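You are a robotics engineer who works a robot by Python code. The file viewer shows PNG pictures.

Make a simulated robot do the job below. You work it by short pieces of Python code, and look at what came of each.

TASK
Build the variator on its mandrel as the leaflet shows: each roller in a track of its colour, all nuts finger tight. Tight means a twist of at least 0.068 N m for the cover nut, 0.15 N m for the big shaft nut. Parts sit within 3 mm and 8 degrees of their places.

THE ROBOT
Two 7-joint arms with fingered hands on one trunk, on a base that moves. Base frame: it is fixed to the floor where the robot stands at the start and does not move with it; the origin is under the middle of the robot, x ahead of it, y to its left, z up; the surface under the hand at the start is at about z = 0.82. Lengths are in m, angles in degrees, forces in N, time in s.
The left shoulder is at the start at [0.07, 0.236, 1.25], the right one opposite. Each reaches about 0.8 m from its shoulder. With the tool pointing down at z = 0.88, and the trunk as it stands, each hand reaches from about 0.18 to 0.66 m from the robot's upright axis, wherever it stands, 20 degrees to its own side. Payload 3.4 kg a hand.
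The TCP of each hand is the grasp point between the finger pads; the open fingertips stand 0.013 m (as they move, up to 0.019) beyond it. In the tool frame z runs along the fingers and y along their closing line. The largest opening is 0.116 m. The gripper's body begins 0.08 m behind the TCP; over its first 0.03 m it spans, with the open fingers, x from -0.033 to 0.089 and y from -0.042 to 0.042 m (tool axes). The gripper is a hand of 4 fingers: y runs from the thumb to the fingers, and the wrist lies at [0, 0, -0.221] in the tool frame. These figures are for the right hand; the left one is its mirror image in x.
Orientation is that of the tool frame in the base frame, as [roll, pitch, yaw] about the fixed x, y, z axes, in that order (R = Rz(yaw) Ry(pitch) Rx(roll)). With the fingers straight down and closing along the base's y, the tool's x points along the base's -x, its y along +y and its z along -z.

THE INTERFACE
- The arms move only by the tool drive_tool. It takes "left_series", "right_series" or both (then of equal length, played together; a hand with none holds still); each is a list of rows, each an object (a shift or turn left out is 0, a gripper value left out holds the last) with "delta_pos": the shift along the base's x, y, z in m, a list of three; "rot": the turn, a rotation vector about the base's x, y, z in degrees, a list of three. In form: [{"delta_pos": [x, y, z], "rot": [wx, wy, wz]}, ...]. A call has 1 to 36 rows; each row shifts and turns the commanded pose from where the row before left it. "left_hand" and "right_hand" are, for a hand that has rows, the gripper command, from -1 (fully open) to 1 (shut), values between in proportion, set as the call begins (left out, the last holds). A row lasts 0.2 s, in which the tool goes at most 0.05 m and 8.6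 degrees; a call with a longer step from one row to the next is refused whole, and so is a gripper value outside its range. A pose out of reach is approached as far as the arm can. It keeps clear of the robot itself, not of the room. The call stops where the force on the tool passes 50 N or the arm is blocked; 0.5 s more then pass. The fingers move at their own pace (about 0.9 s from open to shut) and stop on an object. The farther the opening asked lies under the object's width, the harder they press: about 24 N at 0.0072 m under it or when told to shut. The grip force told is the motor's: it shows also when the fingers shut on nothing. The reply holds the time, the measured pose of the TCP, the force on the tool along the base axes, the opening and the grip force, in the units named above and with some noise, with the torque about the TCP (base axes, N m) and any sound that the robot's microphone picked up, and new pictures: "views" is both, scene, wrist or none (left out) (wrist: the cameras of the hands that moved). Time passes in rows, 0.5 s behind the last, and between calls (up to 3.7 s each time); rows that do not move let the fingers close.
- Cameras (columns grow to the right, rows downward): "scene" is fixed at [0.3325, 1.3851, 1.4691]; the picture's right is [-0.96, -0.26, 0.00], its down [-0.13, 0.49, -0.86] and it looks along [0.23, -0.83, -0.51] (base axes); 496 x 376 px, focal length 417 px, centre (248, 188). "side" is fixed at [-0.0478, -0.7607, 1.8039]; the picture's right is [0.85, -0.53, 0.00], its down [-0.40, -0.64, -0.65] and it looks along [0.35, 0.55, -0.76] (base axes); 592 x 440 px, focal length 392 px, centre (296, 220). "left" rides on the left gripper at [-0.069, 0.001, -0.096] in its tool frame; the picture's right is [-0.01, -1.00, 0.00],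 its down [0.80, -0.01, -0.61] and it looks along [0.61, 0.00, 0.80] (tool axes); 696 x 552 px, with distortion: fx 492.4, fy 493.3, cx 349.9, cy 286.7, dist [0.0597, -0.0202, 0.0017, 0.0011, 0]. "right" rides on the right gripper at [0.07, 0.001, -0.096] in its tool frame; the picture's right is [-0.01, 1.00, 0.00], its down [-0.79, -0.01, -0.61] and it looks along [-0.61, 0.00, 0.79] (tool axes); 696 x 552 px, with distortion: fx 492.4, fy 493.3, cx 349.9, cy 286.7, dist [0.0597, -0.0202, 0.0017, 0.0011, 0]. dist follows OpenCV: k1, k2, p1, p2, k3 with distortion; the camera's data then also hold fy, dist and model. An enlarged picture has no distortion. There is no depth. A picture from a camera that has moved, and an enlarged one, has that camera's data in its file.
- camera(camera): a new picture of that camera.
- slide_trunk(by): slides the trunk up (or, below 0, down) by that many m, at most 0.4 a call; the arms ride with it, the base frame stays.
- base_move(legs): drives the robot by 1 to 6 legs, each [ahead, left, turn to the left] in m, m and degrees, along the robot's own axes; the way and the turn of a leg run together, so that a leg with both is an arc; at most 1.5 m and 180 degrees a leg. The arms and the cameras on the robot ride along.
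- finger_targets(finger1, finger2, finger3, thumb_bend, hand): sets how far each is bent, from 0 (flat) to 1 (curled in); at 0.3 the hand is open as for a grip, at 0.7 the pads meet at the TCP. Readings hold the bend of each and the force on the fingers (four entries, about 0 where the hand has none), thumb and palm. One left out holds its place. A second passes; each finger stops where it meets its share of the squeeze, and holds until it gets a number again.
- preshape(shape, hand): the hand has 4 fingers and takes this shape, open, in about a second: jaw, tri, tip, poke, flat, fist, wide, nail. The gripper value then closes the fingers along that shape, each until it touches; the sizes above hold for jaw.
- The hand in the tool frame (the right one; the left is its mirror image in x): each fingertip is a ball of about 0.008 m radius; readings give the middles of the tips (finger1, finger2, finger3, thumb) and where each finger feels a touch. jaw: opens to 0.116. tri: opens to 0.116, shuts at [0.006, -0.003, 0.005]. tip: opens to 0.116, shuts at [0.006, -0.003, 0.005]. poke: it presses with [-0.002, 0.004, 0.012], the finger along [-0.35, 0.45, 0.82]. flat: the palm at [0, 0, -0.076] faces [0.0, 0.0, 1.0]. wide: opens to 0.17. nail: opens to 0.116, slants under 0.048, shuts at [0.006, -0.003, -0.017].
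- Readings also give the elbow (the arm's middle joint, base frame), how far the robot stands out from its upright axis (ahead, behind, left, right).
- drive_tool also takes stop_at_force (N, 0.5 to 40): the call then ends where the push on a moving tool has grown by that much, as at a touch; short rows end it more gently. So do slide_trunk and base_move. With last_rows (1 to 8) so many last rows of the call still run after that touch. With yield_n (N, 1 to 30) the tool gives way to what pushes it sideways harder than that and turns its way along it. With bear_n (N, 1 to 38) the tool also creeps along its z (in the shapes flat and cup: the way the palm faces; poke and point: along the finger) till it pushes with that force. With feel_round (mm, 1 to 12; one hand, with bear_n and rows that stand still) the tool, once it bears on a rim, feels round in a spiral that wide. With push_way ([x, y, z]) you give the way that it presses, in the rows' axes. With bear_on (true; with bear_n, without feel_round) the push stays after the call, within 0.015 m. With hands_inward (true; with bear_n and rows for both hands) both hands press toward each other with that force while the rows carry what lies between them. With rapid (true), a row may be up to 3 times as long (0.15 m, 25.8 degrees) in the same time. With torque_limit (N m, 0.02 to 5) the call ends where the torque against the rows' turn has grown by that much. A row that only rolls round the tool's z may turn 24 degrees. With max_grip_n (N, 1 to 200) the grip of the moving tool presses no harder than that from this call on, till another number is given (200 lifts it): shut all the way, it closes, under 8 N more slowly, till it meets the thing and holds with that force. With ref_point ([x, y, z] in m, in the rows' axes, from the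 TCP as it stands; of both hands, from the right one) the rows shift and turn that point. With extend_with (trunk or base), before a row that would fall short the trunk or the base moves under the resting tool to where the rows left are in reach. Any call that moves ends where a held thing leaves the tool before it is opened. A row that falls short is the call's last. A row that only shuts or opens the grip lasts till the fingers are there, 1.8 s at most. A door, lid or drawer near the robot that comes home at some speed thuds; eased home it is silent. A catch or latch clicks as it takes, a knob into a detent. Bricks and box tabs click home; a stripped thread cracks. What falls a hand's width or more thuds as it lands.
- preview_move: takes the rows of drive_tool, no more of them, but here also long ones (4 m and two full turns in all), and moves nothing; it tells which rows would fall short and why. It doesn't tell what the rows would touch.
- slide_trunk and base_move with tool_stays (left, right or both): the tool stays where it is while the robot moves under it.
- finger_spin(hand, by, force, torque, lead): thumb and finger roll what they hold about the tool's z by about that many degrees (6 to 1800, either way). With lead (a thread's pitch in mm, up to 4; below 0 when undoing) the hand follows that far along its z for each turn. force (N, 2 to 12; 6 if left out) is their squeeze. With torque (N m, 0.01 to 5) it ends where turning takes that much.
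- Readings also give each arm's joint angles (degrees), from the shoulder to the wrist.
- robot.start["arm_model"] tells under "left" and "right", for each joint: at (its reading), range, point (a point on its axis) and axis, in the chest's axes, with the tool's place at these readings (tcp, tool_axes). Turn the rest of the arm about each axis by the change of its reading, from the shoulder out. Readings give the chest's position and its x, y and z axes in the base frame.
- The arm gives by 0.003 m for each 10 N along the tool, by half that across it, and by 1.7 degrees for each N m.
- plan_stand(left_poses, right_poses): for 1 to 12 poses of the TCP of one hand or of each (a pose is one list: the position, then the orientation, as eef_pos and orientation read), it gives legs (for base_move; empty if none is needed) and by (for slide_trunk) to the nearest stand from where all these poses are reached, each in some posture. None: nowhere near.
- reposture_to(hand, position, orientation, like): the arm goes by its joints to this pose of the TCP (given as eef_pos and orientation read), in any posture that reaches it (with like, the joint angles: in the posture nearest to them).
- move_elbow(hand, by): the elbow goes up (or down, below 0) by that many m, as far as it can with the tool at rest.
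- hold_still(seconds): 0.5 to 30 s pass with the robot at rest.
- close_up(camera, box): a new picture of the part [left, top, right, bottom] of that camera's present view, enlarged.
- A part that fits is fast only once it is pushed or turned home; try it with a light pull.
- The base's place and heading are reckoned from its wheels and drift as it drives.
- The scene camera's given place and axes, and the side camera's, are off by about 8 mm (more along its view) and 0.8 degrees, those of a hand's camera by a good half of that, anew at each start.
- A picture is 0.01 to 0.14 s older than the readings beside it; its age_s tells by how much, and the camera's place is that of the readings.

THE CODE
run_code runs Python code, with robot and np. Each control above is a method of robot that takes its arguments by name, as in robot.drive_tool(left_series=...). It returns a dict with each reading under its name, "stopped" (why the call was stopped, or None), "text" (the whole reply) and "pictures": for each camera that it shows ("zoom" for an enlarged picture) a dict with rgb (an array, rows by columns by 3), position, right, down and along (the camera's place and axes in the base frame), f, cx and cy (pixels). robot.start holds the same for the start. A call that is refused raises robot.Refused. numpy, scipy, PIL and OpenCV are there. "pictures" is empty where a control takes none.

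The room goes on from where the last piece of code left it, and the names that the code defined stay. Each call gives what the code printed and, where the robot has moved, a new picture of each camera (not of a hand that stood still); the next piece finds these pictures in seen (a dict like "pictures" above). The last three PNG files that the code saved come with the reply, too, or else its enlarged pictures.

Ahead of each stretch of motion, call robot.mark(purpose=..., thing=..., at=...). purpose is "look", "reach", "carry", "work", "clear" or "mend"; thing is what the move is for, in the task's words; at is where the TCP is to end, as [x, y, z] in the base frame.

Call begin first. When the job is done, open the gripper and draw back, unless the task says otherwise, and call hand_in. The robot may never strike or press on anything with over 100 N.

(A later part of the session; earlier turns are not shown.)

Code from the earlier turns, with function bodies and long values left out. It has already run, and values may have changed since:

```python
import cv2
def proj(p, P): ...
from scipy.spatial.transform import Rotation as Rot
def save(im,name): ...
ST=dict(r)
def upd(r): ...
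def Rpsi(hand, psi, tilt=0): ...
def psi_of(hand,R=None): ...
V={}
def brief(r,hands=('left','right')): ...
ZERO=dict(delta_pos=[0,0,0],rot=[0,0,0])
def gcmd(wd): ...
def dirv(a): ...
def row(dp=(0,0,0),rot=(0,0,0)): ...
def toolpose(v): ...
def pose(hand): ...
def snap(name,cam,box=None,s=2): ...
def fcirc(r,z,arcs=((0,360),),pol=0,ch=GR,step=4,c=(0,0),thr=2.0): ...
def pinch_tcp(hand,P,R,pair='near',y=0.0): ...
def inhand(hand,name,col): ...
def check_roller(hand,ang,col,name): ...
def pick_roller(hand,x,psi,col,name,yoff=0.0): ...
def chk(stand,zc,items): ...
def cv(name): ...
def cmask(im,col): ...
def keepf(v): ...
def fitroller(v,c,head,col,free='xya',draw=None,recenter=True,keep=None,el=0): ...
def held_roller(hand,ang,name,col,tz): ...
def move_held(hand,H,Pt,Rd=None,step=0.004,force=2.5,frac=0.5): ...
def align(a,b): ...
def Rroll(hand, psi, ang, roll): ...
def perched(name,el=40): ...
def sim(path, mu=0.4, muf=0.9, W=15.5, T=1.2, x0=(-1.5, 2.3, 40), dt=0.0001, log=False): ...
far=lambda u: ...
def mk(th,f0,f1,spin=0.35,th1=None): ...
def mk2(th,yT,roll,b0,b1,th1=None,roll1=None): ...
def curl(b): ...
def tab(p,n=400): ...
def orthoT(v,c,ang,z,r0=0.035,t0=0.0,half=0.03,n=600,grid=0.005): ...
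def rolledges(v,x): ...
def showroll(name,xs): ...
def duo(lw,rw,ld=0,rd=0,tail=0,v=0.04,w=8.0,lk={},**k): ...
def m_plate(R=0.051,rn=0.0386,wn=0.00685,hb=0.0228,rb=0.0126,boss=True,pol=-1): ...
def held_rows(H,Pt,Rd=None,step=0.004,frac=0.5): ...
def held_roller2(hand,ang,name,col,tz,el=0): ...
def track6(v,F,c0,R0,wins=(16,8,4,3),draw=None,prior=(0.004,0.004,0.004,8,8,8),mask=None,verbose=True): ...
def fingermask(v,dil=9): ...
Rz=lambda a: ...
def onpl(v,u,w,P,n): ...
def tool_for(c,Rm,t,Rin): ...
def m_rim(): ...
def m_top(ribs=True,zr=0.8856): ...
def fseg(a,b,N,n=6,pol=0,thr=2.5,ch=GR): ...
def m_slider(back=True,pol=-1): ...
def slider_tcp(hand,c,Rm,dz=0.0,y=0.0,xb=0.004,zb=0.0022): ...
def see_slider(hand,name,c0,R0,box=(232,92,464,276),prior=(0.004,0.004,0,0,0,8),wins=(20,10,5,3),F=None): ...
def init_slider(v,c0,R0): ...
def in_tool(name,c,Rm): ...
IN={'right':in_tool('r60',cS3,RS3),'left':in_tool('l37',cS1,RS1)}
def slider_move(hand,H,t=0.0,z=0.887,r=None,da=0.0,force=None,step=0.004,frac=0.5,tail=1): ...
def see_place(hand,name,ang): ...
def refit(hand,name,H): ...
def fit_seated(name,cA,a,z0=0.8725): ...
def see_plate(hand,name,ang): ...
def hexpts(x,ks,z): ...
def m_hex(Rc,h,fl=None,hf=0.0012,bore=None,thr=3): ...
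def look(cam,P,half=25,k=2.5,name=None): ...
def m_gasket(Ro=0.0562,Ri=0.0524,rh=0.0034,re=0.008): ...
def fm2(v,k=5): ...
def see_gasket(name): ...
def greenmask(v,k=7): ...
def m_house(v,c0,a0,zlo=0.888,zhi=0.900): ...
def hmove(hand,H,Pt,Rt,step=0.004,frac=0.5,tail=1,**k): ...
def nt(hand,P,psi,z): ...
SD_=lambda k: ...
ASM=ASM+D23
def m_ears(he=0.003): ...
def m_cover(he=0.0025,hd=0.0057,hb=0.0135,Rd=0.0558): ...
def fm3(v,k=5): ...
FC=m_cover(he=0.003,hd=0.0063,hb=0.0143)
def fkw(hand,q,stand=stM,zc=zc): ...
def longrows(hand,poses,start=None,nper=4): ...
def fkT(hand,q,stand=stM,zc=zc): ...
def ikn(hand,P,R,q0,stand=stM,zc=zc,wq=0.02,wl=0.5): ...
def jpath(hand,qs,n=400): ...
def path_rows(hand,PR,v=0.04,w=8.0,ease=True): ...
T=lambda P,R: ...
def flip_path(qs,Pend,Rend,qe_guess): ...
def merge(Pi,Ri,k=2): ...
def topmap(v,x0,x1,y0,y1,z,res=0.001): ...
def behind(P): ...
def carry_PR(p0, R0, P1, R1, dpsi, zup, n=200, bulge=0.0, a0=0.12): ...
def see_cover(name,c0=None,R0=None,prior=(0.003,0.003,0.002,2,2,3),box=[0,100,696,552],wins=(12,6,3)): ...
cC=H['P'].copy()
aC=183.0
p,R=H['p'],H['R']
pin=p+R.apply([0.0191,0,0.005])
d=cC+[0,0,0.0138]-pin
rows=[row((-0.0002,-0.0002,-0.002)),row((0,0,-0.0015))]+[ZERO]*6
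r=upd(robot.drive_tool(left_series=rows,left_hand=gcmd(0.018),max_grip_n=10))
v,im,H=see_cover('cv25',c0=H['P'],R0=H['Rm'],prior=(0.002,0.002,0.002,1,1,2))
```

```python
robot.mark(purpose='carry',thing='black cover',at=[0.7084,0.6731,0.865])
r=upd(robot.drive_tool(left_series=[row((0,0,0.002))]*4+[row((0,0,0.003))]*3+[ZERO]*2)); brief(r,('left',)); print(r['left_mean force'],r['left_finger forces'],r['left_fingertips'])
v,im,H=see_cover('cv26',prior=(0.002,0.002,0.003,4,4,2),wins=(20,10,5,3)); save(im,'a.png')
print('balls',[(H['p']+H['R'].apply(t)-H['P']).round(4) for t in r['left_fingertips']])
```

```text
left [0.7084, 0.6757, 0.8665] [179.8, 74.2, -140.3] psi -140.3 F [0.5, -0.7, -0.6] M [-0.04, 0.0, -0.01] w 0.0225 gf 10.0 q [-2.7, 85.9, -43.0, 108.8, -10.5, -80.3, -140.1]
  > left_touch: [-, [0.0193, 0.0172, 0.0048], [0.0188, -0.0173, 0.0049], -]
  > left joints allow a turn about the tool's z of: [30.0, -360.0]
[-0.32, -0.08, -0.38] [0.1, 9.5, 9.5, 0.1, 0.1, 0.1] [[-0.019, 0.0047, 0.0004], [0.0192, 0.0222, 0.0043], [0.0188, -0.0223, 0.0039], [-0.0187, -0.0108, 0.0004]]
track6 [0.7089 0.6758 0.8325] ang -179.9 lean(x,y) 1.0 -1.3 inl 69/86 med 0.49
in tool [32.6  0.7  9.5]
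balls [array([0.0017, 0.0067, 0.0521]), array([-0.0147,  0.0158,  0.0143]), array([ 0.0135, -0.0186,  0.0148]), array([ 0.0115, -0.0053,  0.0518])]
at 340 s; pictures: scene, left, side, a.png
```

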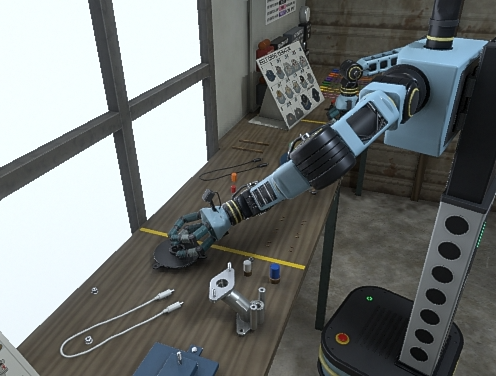

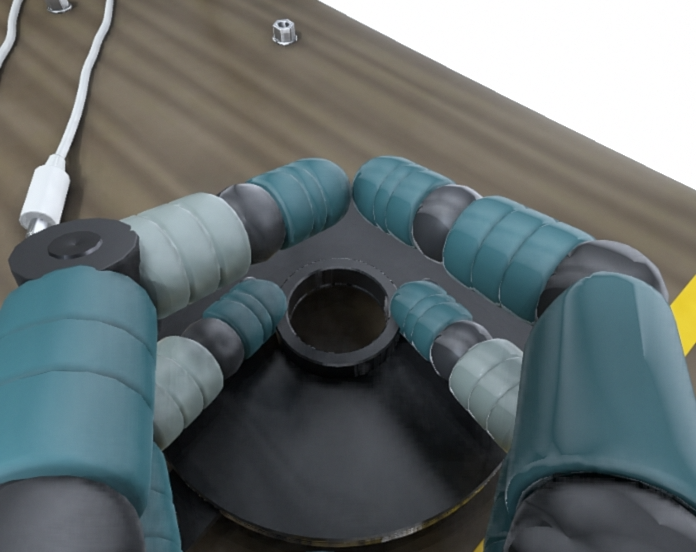

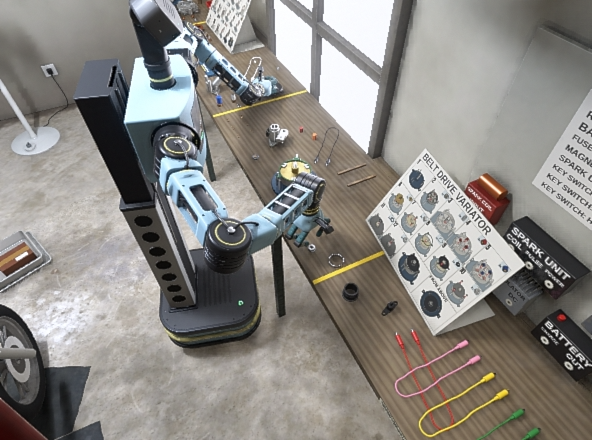

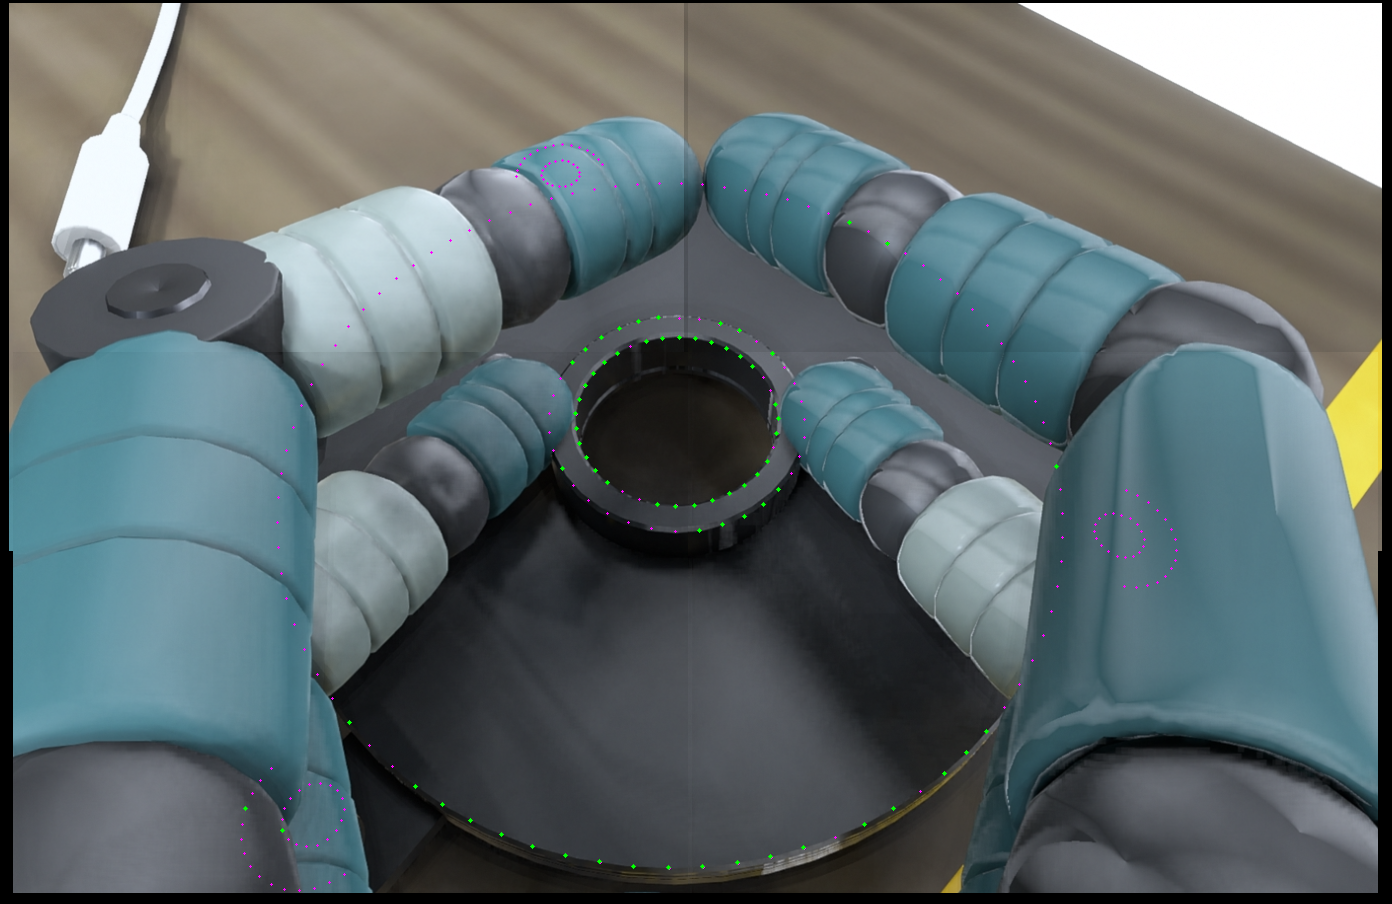

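```python
p24,R24=toolpose(V['cv24']); Rin=R24.inv()*Rz(183.1); tin=np.array([0.0323,0.0007,0.0092]); IN['left']=(tin,Rin)
p0,R0=pose('left')
P1,Rt=tool_for(ASM+[0,0,0.938],Rz(53.6),*IN['left']); dpsi=(psi_of('left',Rt)-psi_of('left',R0)+180)%360-180; print(P1,dpsi)
CP=carry_PR(p0,R0,P1,Rt,dpsi,0,a0=0.08); rows,P2,RR2=path_rows('left',CP,v=0.036,w=7); rows+=[ZERO]
print(len(rows)); print(P2[::3].round(3))
t=robot.preview_move(left_series=rows+[row((0,0,-0.052))])['text']; print(t[:200]); assert t.startswith('every')
robot.mark(purpose='carry',thing='black cover',at=[float(x) for x in P1])
r=upd(robot.drive_tool(left_series=rows)); brief(r,('left',)); print(r['left_finger forces'],r['left_fingertips'],r['left_elbow'])
v,im,H=see_cover('cv27',prior=(0.002,0.002,0.002,4,4,0.3),wins=(20,10,5,3)); save(im,'a.png')
save(np.hstack([look('scene',ASM+[0,0,0.91],35,2),look('side',ASM+[0,0,0.91],35,2)]),'b.png')
```

```text
[0.484  0.0995 0.9716] -129.638108395367
23
[[0.709 0.676 0.867]
 [0.724 0.635 0.933]
 [0.74  0.537 0.966]
 [0.734 0.431 0.972]
 [0.705 0.33  0.972]
 [0.653 0.238 0.972]
 [0.582 0.16  0.972]
 [0.498 0.106 0.972]]
every row is in reach
left fingertips at the last pose, as now bent (base frame): [[0.489, 0.093, 0.937], [0.506, 0.099, 0.9], [0.462, 0.099, 0.9], [0.473, 0.092, 0.937]]
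left [0.4846, 0.0981, 0.9698] [179.6, 73.9, 90.1] psi 90.1 F [0.2, 0.0, -1.2] M [-0.01, -0.01, 0.02] w 0.0225 gf 10.1 q [85.9, 58.5, -116.4, 131.0, -46.9, -10.3, -152.6]
  > left_touch: [-, [0.0188, 0.0171, 0.0055], [0.0187, -0.018, 0.0051], -]
  > left joints allow a turn about the tool's z of: [50.0, -360.0]
[0.0, 9.5, 9.6, 0.0, 0.0, 0.0] [[-0.019, 0.0047, 0.0004], [0.0192, 0.0222, 0.0043], [0.0188, -0.0223, 0.0039], [-0.0187, -0.0108, 0.0004]] [0.4957, 0.5931, 1.1468]
track6 [0.4846 0.0988 0.9365] ang 53.9 lean(x,y) -0.0 -0.1 inl 66/78 med 0.38
in tool [32.1  0.3  9. ]
at 346 s; pictures: scene, left, side, a.png, b.png
```

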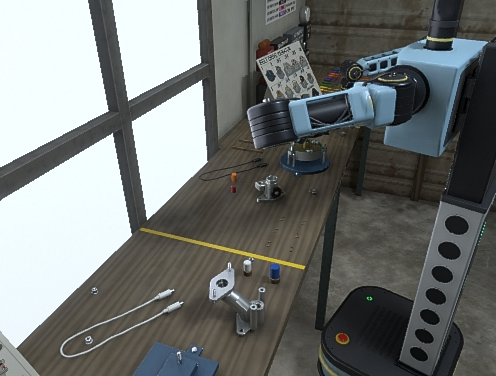

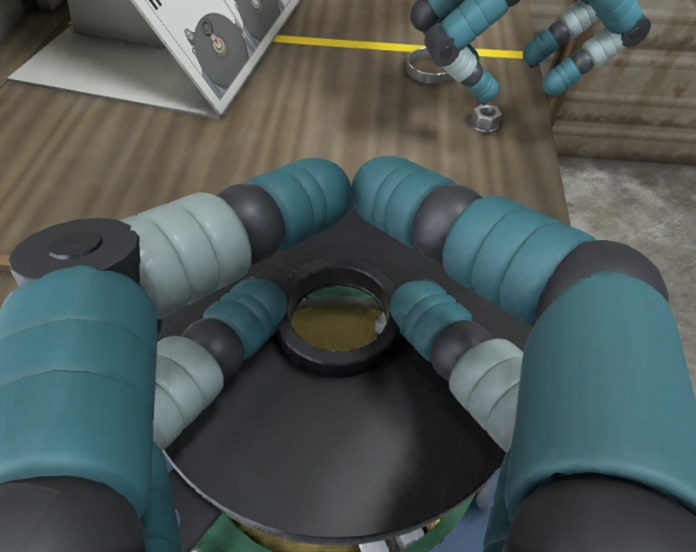

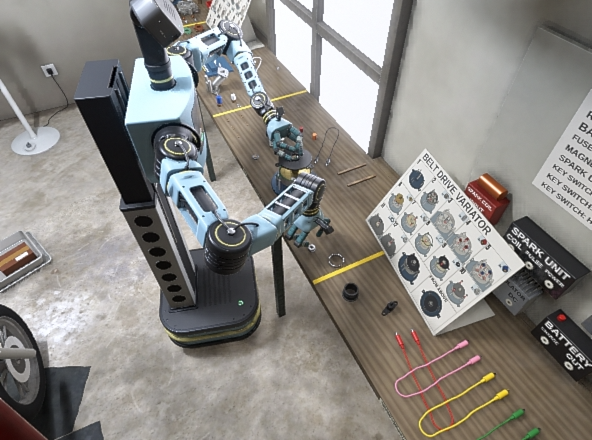

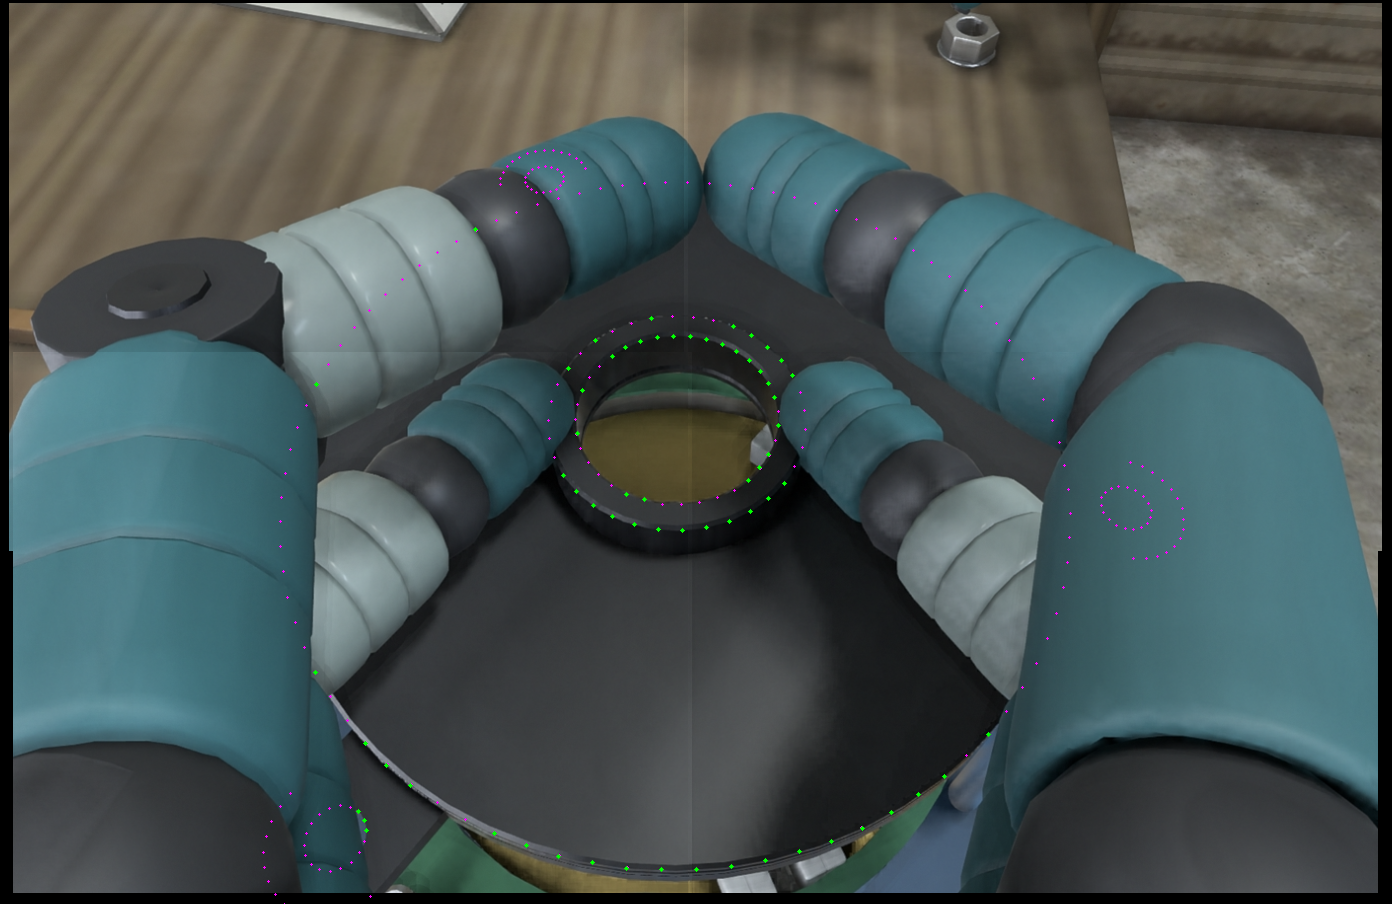

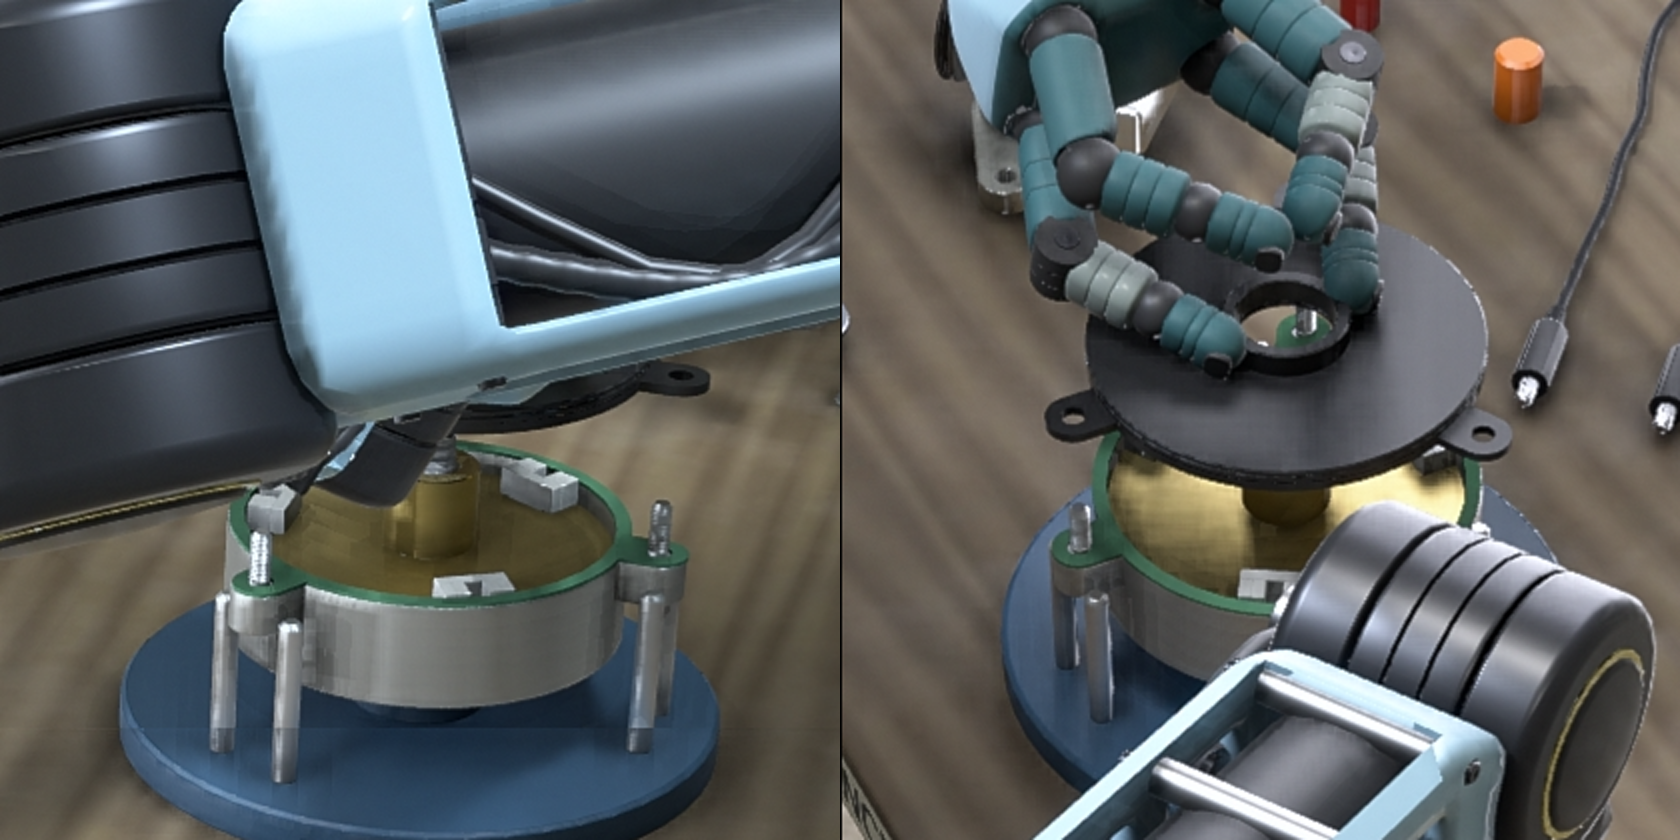

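```python
robot.mark(purpose='carry',thing='black cover',at=[0.4847,0.0995,0.940])
r=hmove('left',H,ASM+[0,0,0.9065],Rz(53.6),step=0.006,frac=0.5,tail=1)
v,im,H=see_cover('cv28',prior=(0.002,0.002,0.002,3,3,0.3),wins=(12,5,3)); save(im,'a.png')
save(np.hstack([look('scene',ASM+[0,0,0.90],35,2,name='sc31'),look('side',ASM+[0,0,0.90],35,2,name='sd31')]),'b.png')
```

```text
left [0.4826, 0.0988, 0.9413] [179.6, 73.9, 89.7] psi 89.7 F [0.0, -0.1, -2.3] M [0.0, -0.02, 0.02] w 0.0225 gf 9.8 q [74.4, 58.5, -109.2, 127.3, -55.4, -7.8, -150.1]
  > left_touch: [-, [0.0196, 0.0176, 0.0047], [0.0191, -0.0169, 0.0048], -]
  > left joints allow a turn about the tool's z of: [50.0, -360.0]
[0.0, 9.5, 9.4, 0.1, 0.1, 0.0]
track6 [0.4841 0.0993 0.9084] ang 53.4 lean(x,y) -0.1 -0.3 inl 61/76 med 0.48
in tool [32.   0.3  8.8]
at 348 s; pictures: scene, left, side, a.png, b.png
```

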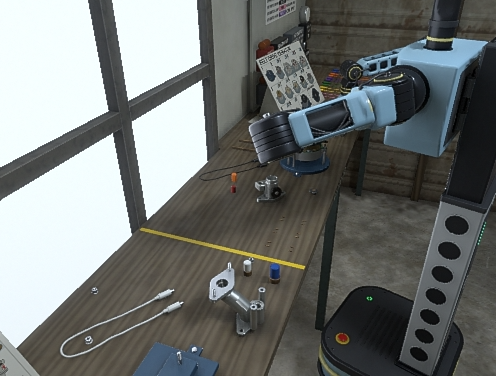

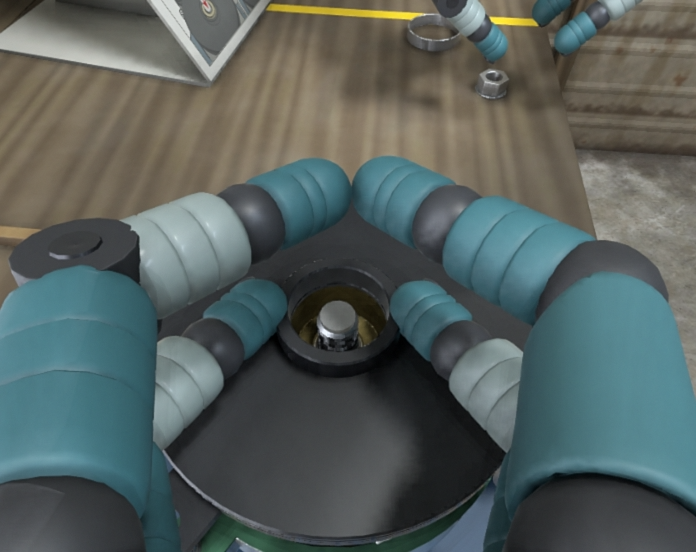

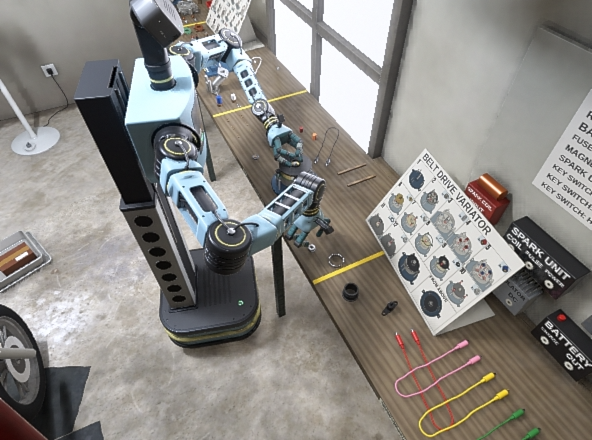

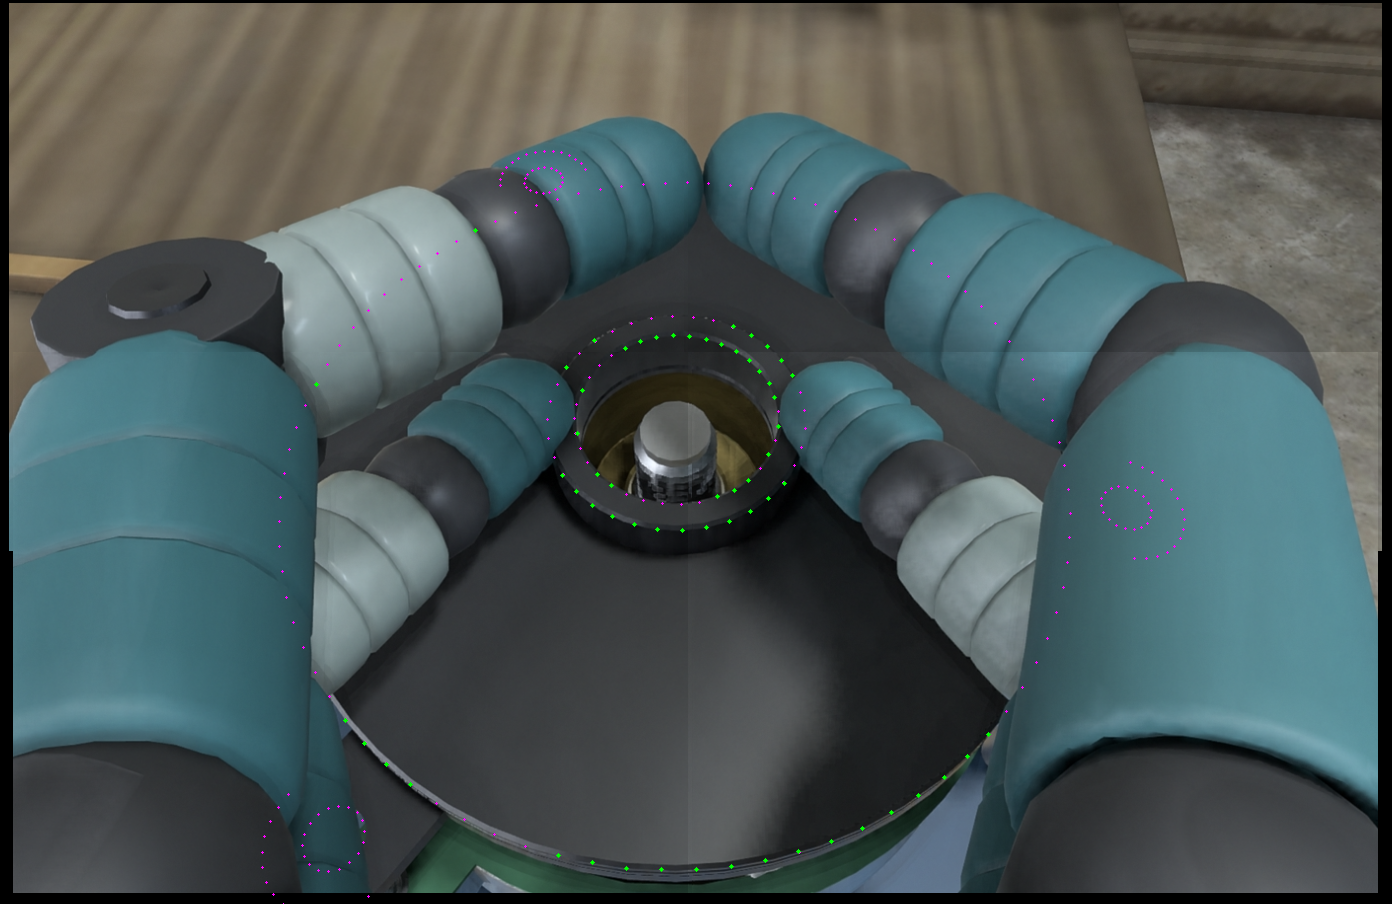

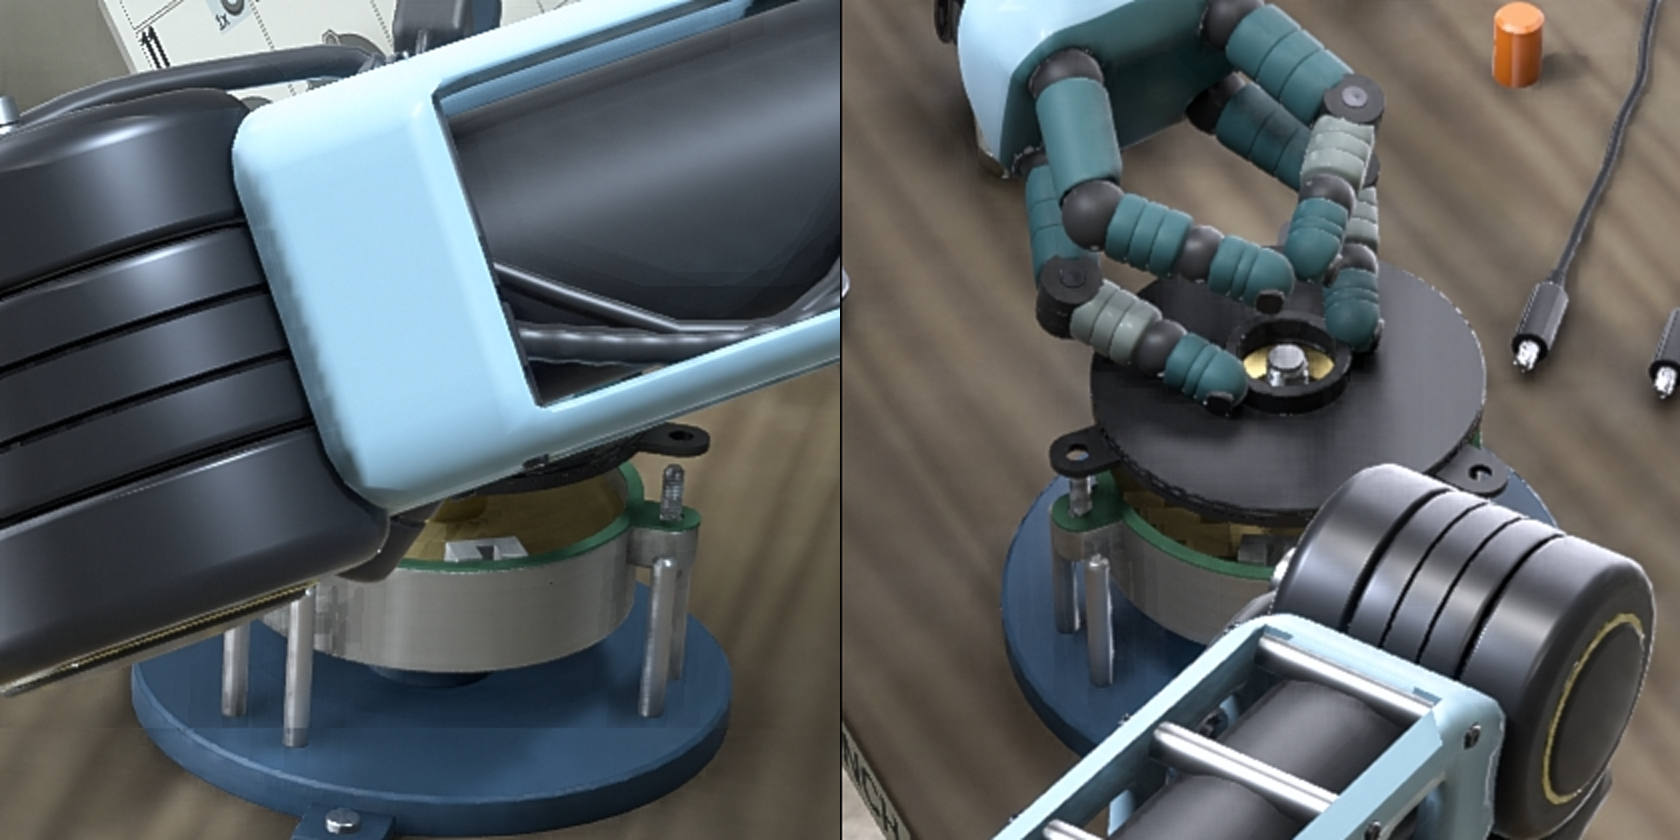

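```python
v=cv('cv28'); im=v['rgb'].copy()
cs,_=track6(v,[fcirc(0.0049,0.0,pol=0,step=12,thr=2)],ASM+[0,0,0.920],Rot.identity(),wins=(10,5,3),prior=(0.004,0.004,0,0,0,0),draw=im)
print('shaft',cs,'cover',H['P'])
save(cv2.resize(im[300:560,540:820],None,fx=3,fy=3,interpolation=cv2.INTER_CUBIC),'a.png')
S173=ASM+0.065*dirv(173.6)+[0,0,0.902]; S294=ASM+0.065*dirv(293.6)+[0,0,0.902]
ims=[look('scene',S173,9,5,name='e1'),look('side',S173,9,5,name='e2'),look('side',S294,9,5,name='e3')]
print([i.shape for i in ims]); save(np.hstack(ims),'b.png')
for n,S in (('e1',S173),('e2',S173),('e3',S294)):
    w=V[n]; a=proj(w,np.array([S,S+[0.001,0,0],S+[0,0.001,0],S+[0,0,0.001]]))*5; print(n,(a[1:]-a[0]).round(1).tolist())
```

```text
track6 [0.4843 0.0999 0.92  ] ang 0.0 lean(x,y) 0.0 0.0 inl 28/30 med 0.54
shaft [0.4843 0.0999 0.92  ] cover [0.4841 0.0993 0.9084]
[(540, 540, 3), (540, 540, 3), (540, 540, 3)]
e1 [[-9.2, -1.0], [-1.0, 3.6], [0.8, -8.4]]
e2 [[7.7, -3.2], [-4.5, -5.1], [-0.3, -6.6]]
e3 [[7.4, -3.2], [-4.9, -5.1], [0.2, -6.6]]
at 348 s; pictures: a.png, b.png
```

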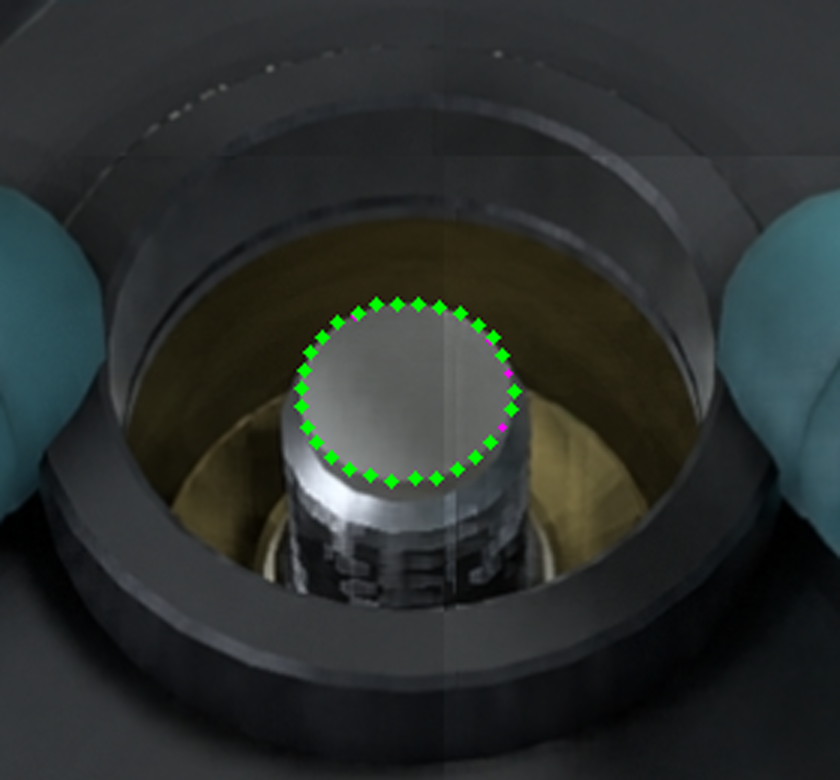

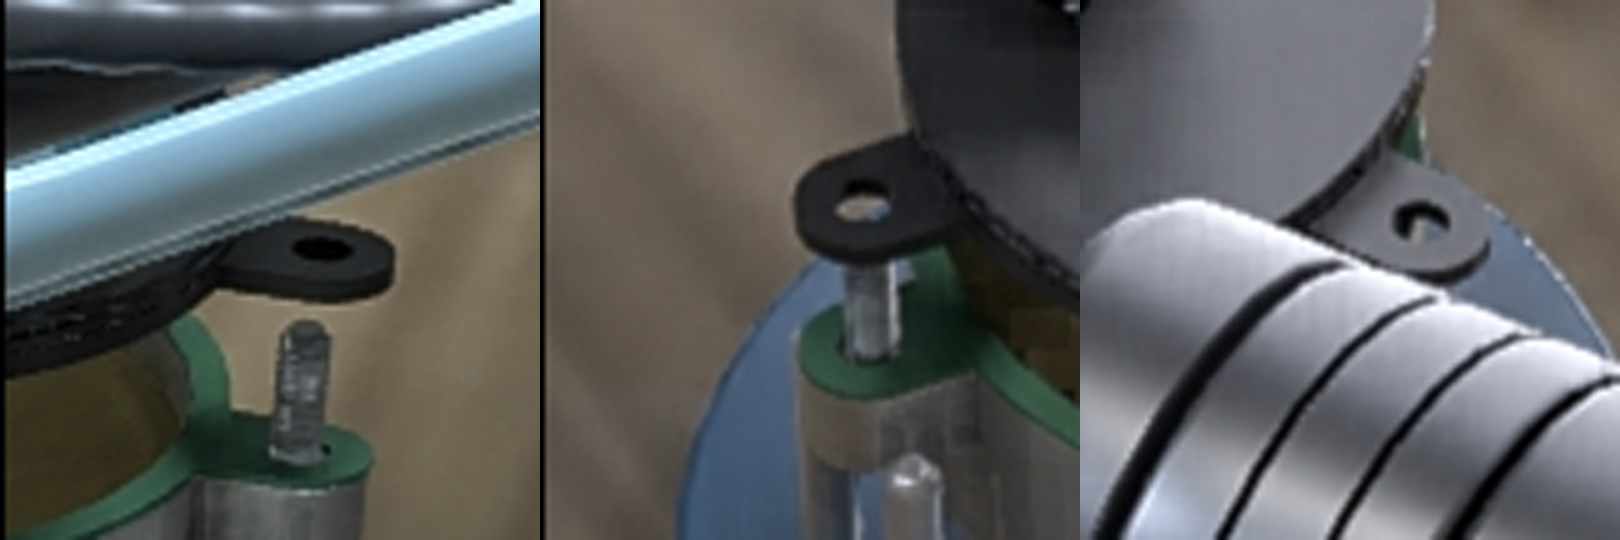

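```python
robot.mark(purpose='carry',thing='black cover',at=[0.484,0.0995,0.919])
rows=[row((0.0007,0.0006,-0.002)),row((0,0,-0.002))]+[row((0,0,-0.0025))]*8+[row((0,0,-0.002))]*2
r=upd(robot.drive_tool(left_series=rows,stop_at_force=3)); brief(r,('left',)); print(r['left_finger forces'])
v,im,H=see_cover('cv29',prior=(0.002,0.002,0.002,4,4,0.3),wins=(20,10,5,3)); save(im,'a.png')
save(np.hstack([look('scene',ASM+[0,0,0.89],35,2,name='sc32'),look('side',ASM+[0,0,0.89],35,2,name='sd32')]),'b.png')
```

```text
STOPPED: stopped in row 11 (left hand): the force on the tool changed by as much as was asked; the commanded pose now lies on the row's line, as far along as the tool got
left [0.4846, 0.1018, 0.927] [178.5, 73.9, 88.6] psi 88.6 F [-0.2, 5.5, 21.9] M [0.17, 0.03, 0.01] w 0.0166 gf 10.3 q [67.1, 58.5, -103.9, 124.9, -60.9, -5.9, -148.2]
  > left_touch: [-, [0.0226, 0.0092, 0.0079], [0.0218, -0.0112, 0.0094], -]
  > left joints allow a turn about the tool's z of: [50.0, -360.0]
  > stopped in row 11 (left hand): the force on the tool changed by as much as was asked; the commanded pose now lies on the row's line, as far along as the tool got
[0.0, 7.9, 8.0, 0.1, 0.0, 0.0]
track6 [0.4845 0.1012 0.8908] ang 53.5 lean(x,y) -2.6 -0.2 inl 26/34 med 0.80
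in tool [35.1 -1.1 11. ]
at 351 s; pictures: scene, left, side, a.png, b.png
```

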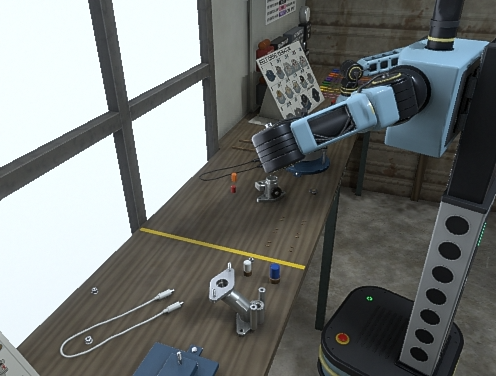

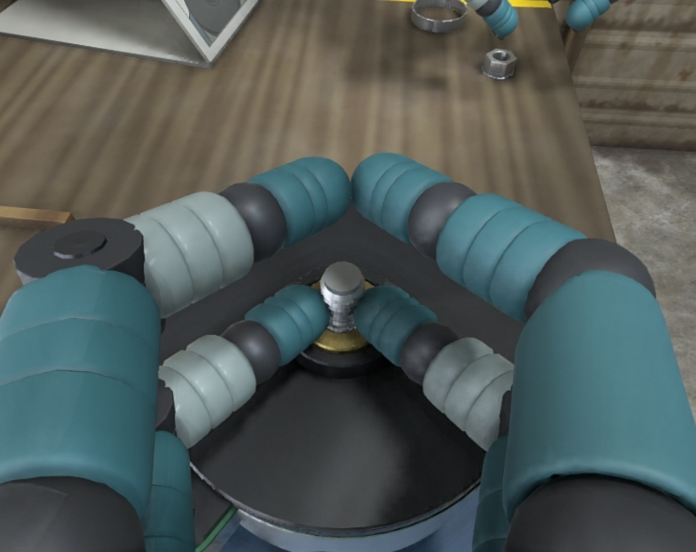

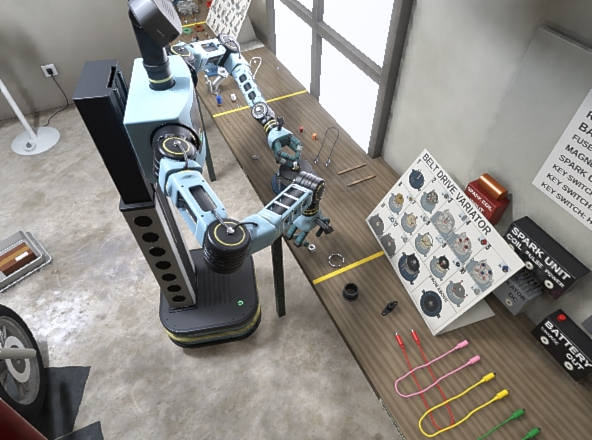

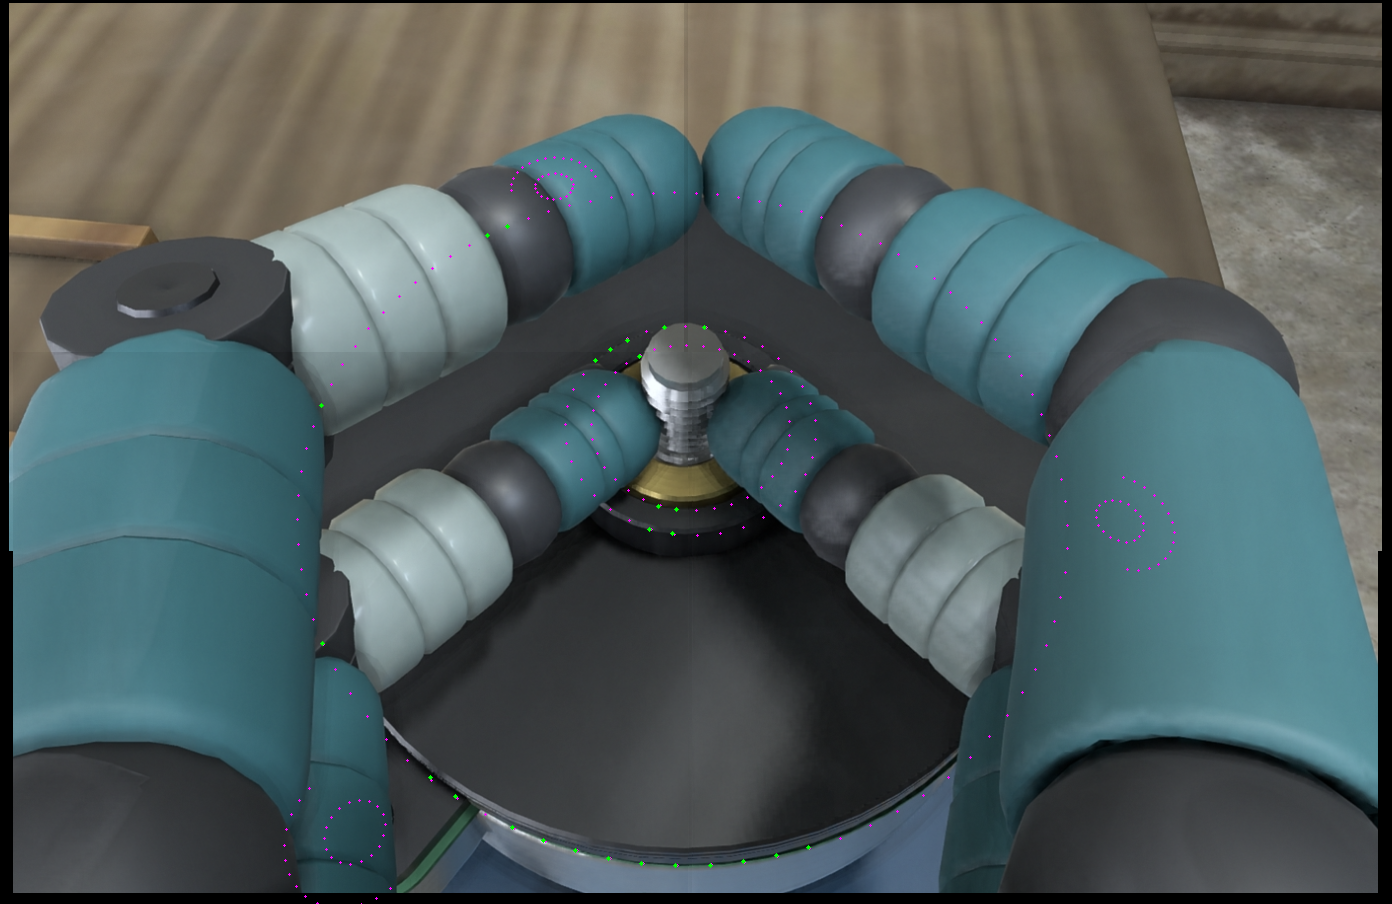

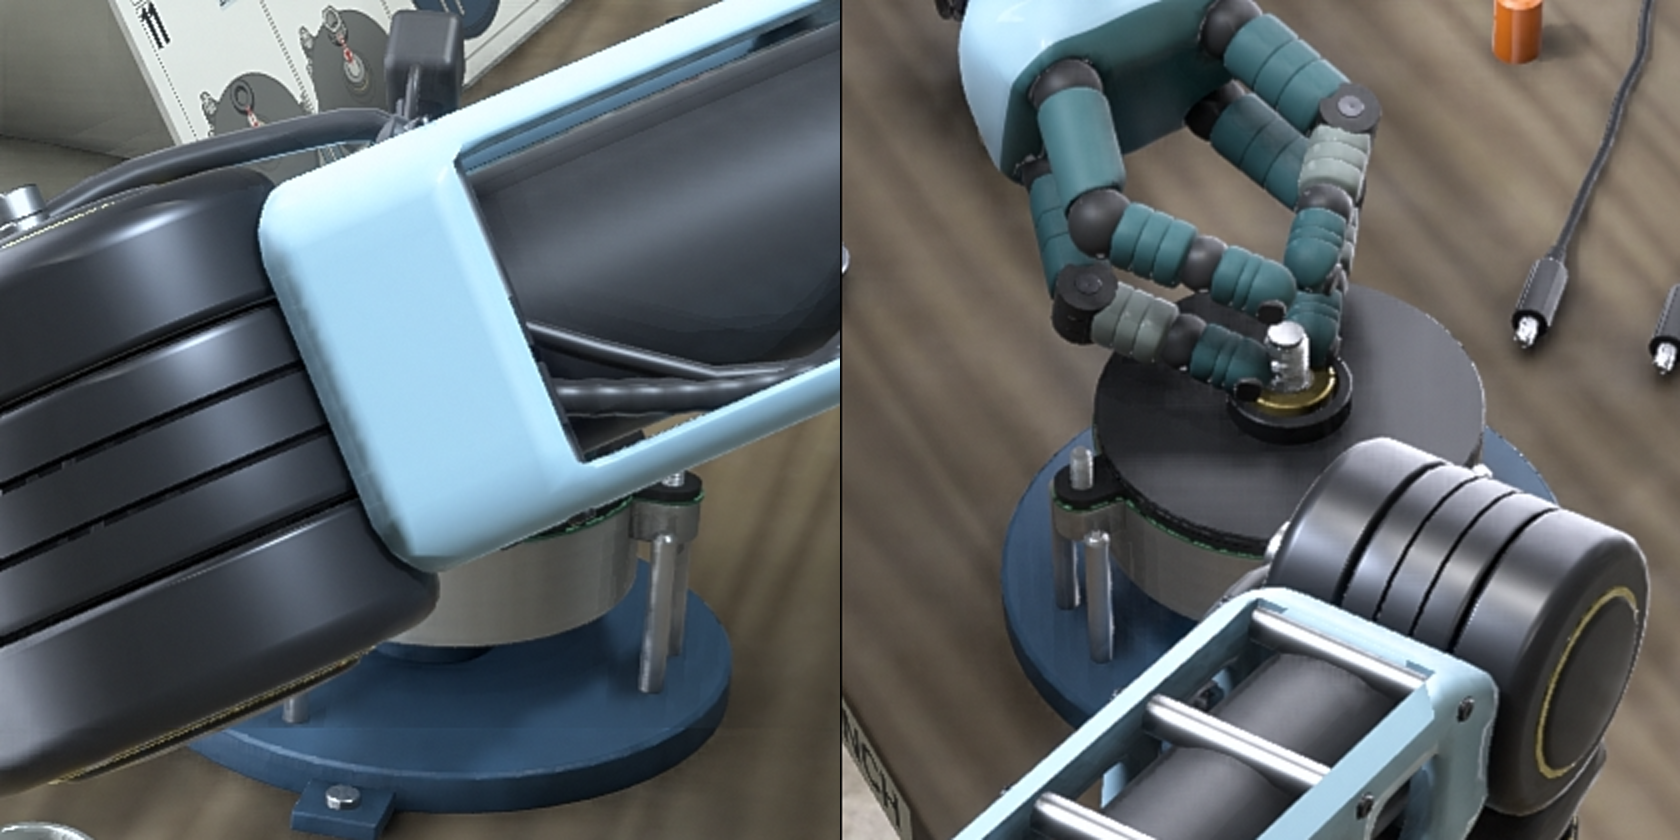

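```python
N1=np.array([0.528,0.646,0.8205])
q0=ST['left_joint angles']; Re=Rpsi('left',272); Te=pinch_tcp('left',[N1[0],N1[1],0],Re); Te[2]=0.878
e,qe=ikn('left',Te,Re,[60,105,-78,120,-87,70,30]); print(e,qe.round(0))
p0,R0=pose('left')
e,qa=ikn('left',p0+[0,0.004,0.035],R0,q0,wq=0.05); print(qa.round(0))
for mid in ([75,80,-100,128,-72,25,-85],):
    Q=jpath('left',[q0,qa,mid,qe]); PR=[fkT('left',q) for q in Q]
    dp=p0-PR[0][0]; dR=(R0*PR[0][1].inv()).as_rotvec(); al=np.linspace(1,0,len(PR))
    PR=[(p+dp*a,Rot.from_rotvec(dR*a)*R) for (p,R),a in zip(PR,al)]
    rows,Pi,Ri=path_rows('left',PR); print(len(rows),robot.preview_move(left_series=rows)['text'].split('\n')[0])
    for p,R in list(zip(Pi,Ri))[:3]+list(zip(Pi,Ri))[3::2]:
        tips=p+R.apply([[sx*0.03,sy*0.04,0.013] for sx in(-1,1) for sy in(-1,1)])
        print(p.round(3),'low %.3f'%tips[:,2].min(),'dir',R.apply([0,0,1]).round(2),'wr',(p-R.apply([0,0,0.221])).round(3),'cam',(p+R.apply([-0.089,0,-0.096])).round(3))
```

```text
0.003533420321699003 [ 58. 119. -85. 122. -89.  63.  28.]
[  77.   60. -110.  129.  -55.   -6. -149.]
27 every row is in reach
[0.485 0.102 0.927] low 0.895 dir [ 0.   -0.96 -0.28] wr [0.485 0.315 0.989] cam [0.485 0.17  1.039]
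[0.485 0.103 0.947] low 0.914 dir [-0.   -0.96 -0.27] wr [0.486 0.315 1.007] cam [0.484 0.171 1.059]
[0.501 0.122 0.954] low 0.920 dir [ 0.02 -0.95 -0.3 ] wr [0.496 0.333 1.021] cam [0.505 0.187 1.068]
[0.507 0.138 0.95 ] low 0.911 dir [ 0.   -0.94 -0.35] wr [0.506 0.346 1.026] cam [0.524 0.198 1.065]
[0.515 0.169 0.939] low 0.893 dir [-0.02 -0.9  -0.44] wr [0.52  0.367 1.037] cam [0.556 0.219 1.053]
[0.526 0.203 0.927] low 0.878 dir [-0.03 -0.84 -0.54] wr [0.532 0.388 1.046] cam [0.585 0.245 1.036]
[0.54  0.24  0.915] low 0.868 dir [-0.   -0.78 -0.63] wr [0.54  0.412 1.054] cam [0.611 0.282 1.016]
[0.552 0.28  0.904] low 0.860 dir [ 0.03 -0.71 -0.7 ] wr [0.546 0.437 1.059] cam [0.632 0.326 0.997]
[0.561 0.323 0.892] low 0.854 dir [ 0.05 -0.63 -0.77] wr [0.55  0.462 1.063] cam [0.644 0.377 0.978]
[0.567 0.367 0.882] low 0.849 dir [ 0.07 -0.55 -0.84] wr [0.552 0.488 1.067] cam [0.648 0.432 0.962]
[0.568 0.412 0.874] low 0.842 dir [ 0.08 -0.46 -0.89] wr [0.551 0.513 1.07 ] cam [0.643 0.488 0.95 ]
[0.566 0.458 0.869] low 0.839 dir [ 0.08 -0.36 -0.93] wr [0.549 0.538 1.074] cam [0.63  0.544 0.944]
[0.561 0.504 0.867] low 0.840 dir [ 0.07 -0.26 -0.96] wr [0.546 0.562 1.079] cam [0.609 0.598 0.944]
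[0.552 0.55  0.867] low 0.846 dir [ 0.05 -0.17 -0.98] wr [0.541 0.586 1.085] cam [0.583 0.646 0.95 ]
[0.54  0.594 0.872] low 0.856 dir [ 0.02 -0.07 -1.  ] wr [0.534 0.61  1.092] cam [0.551 0.689 0.962]
[0.529 0.627 0.878] low 0.865 dir [-0.  0. -1.] wr [0.529 0.627 1.099] cam [0.526 0.716 0.974]
at 351 s; pictures: scene, side
```

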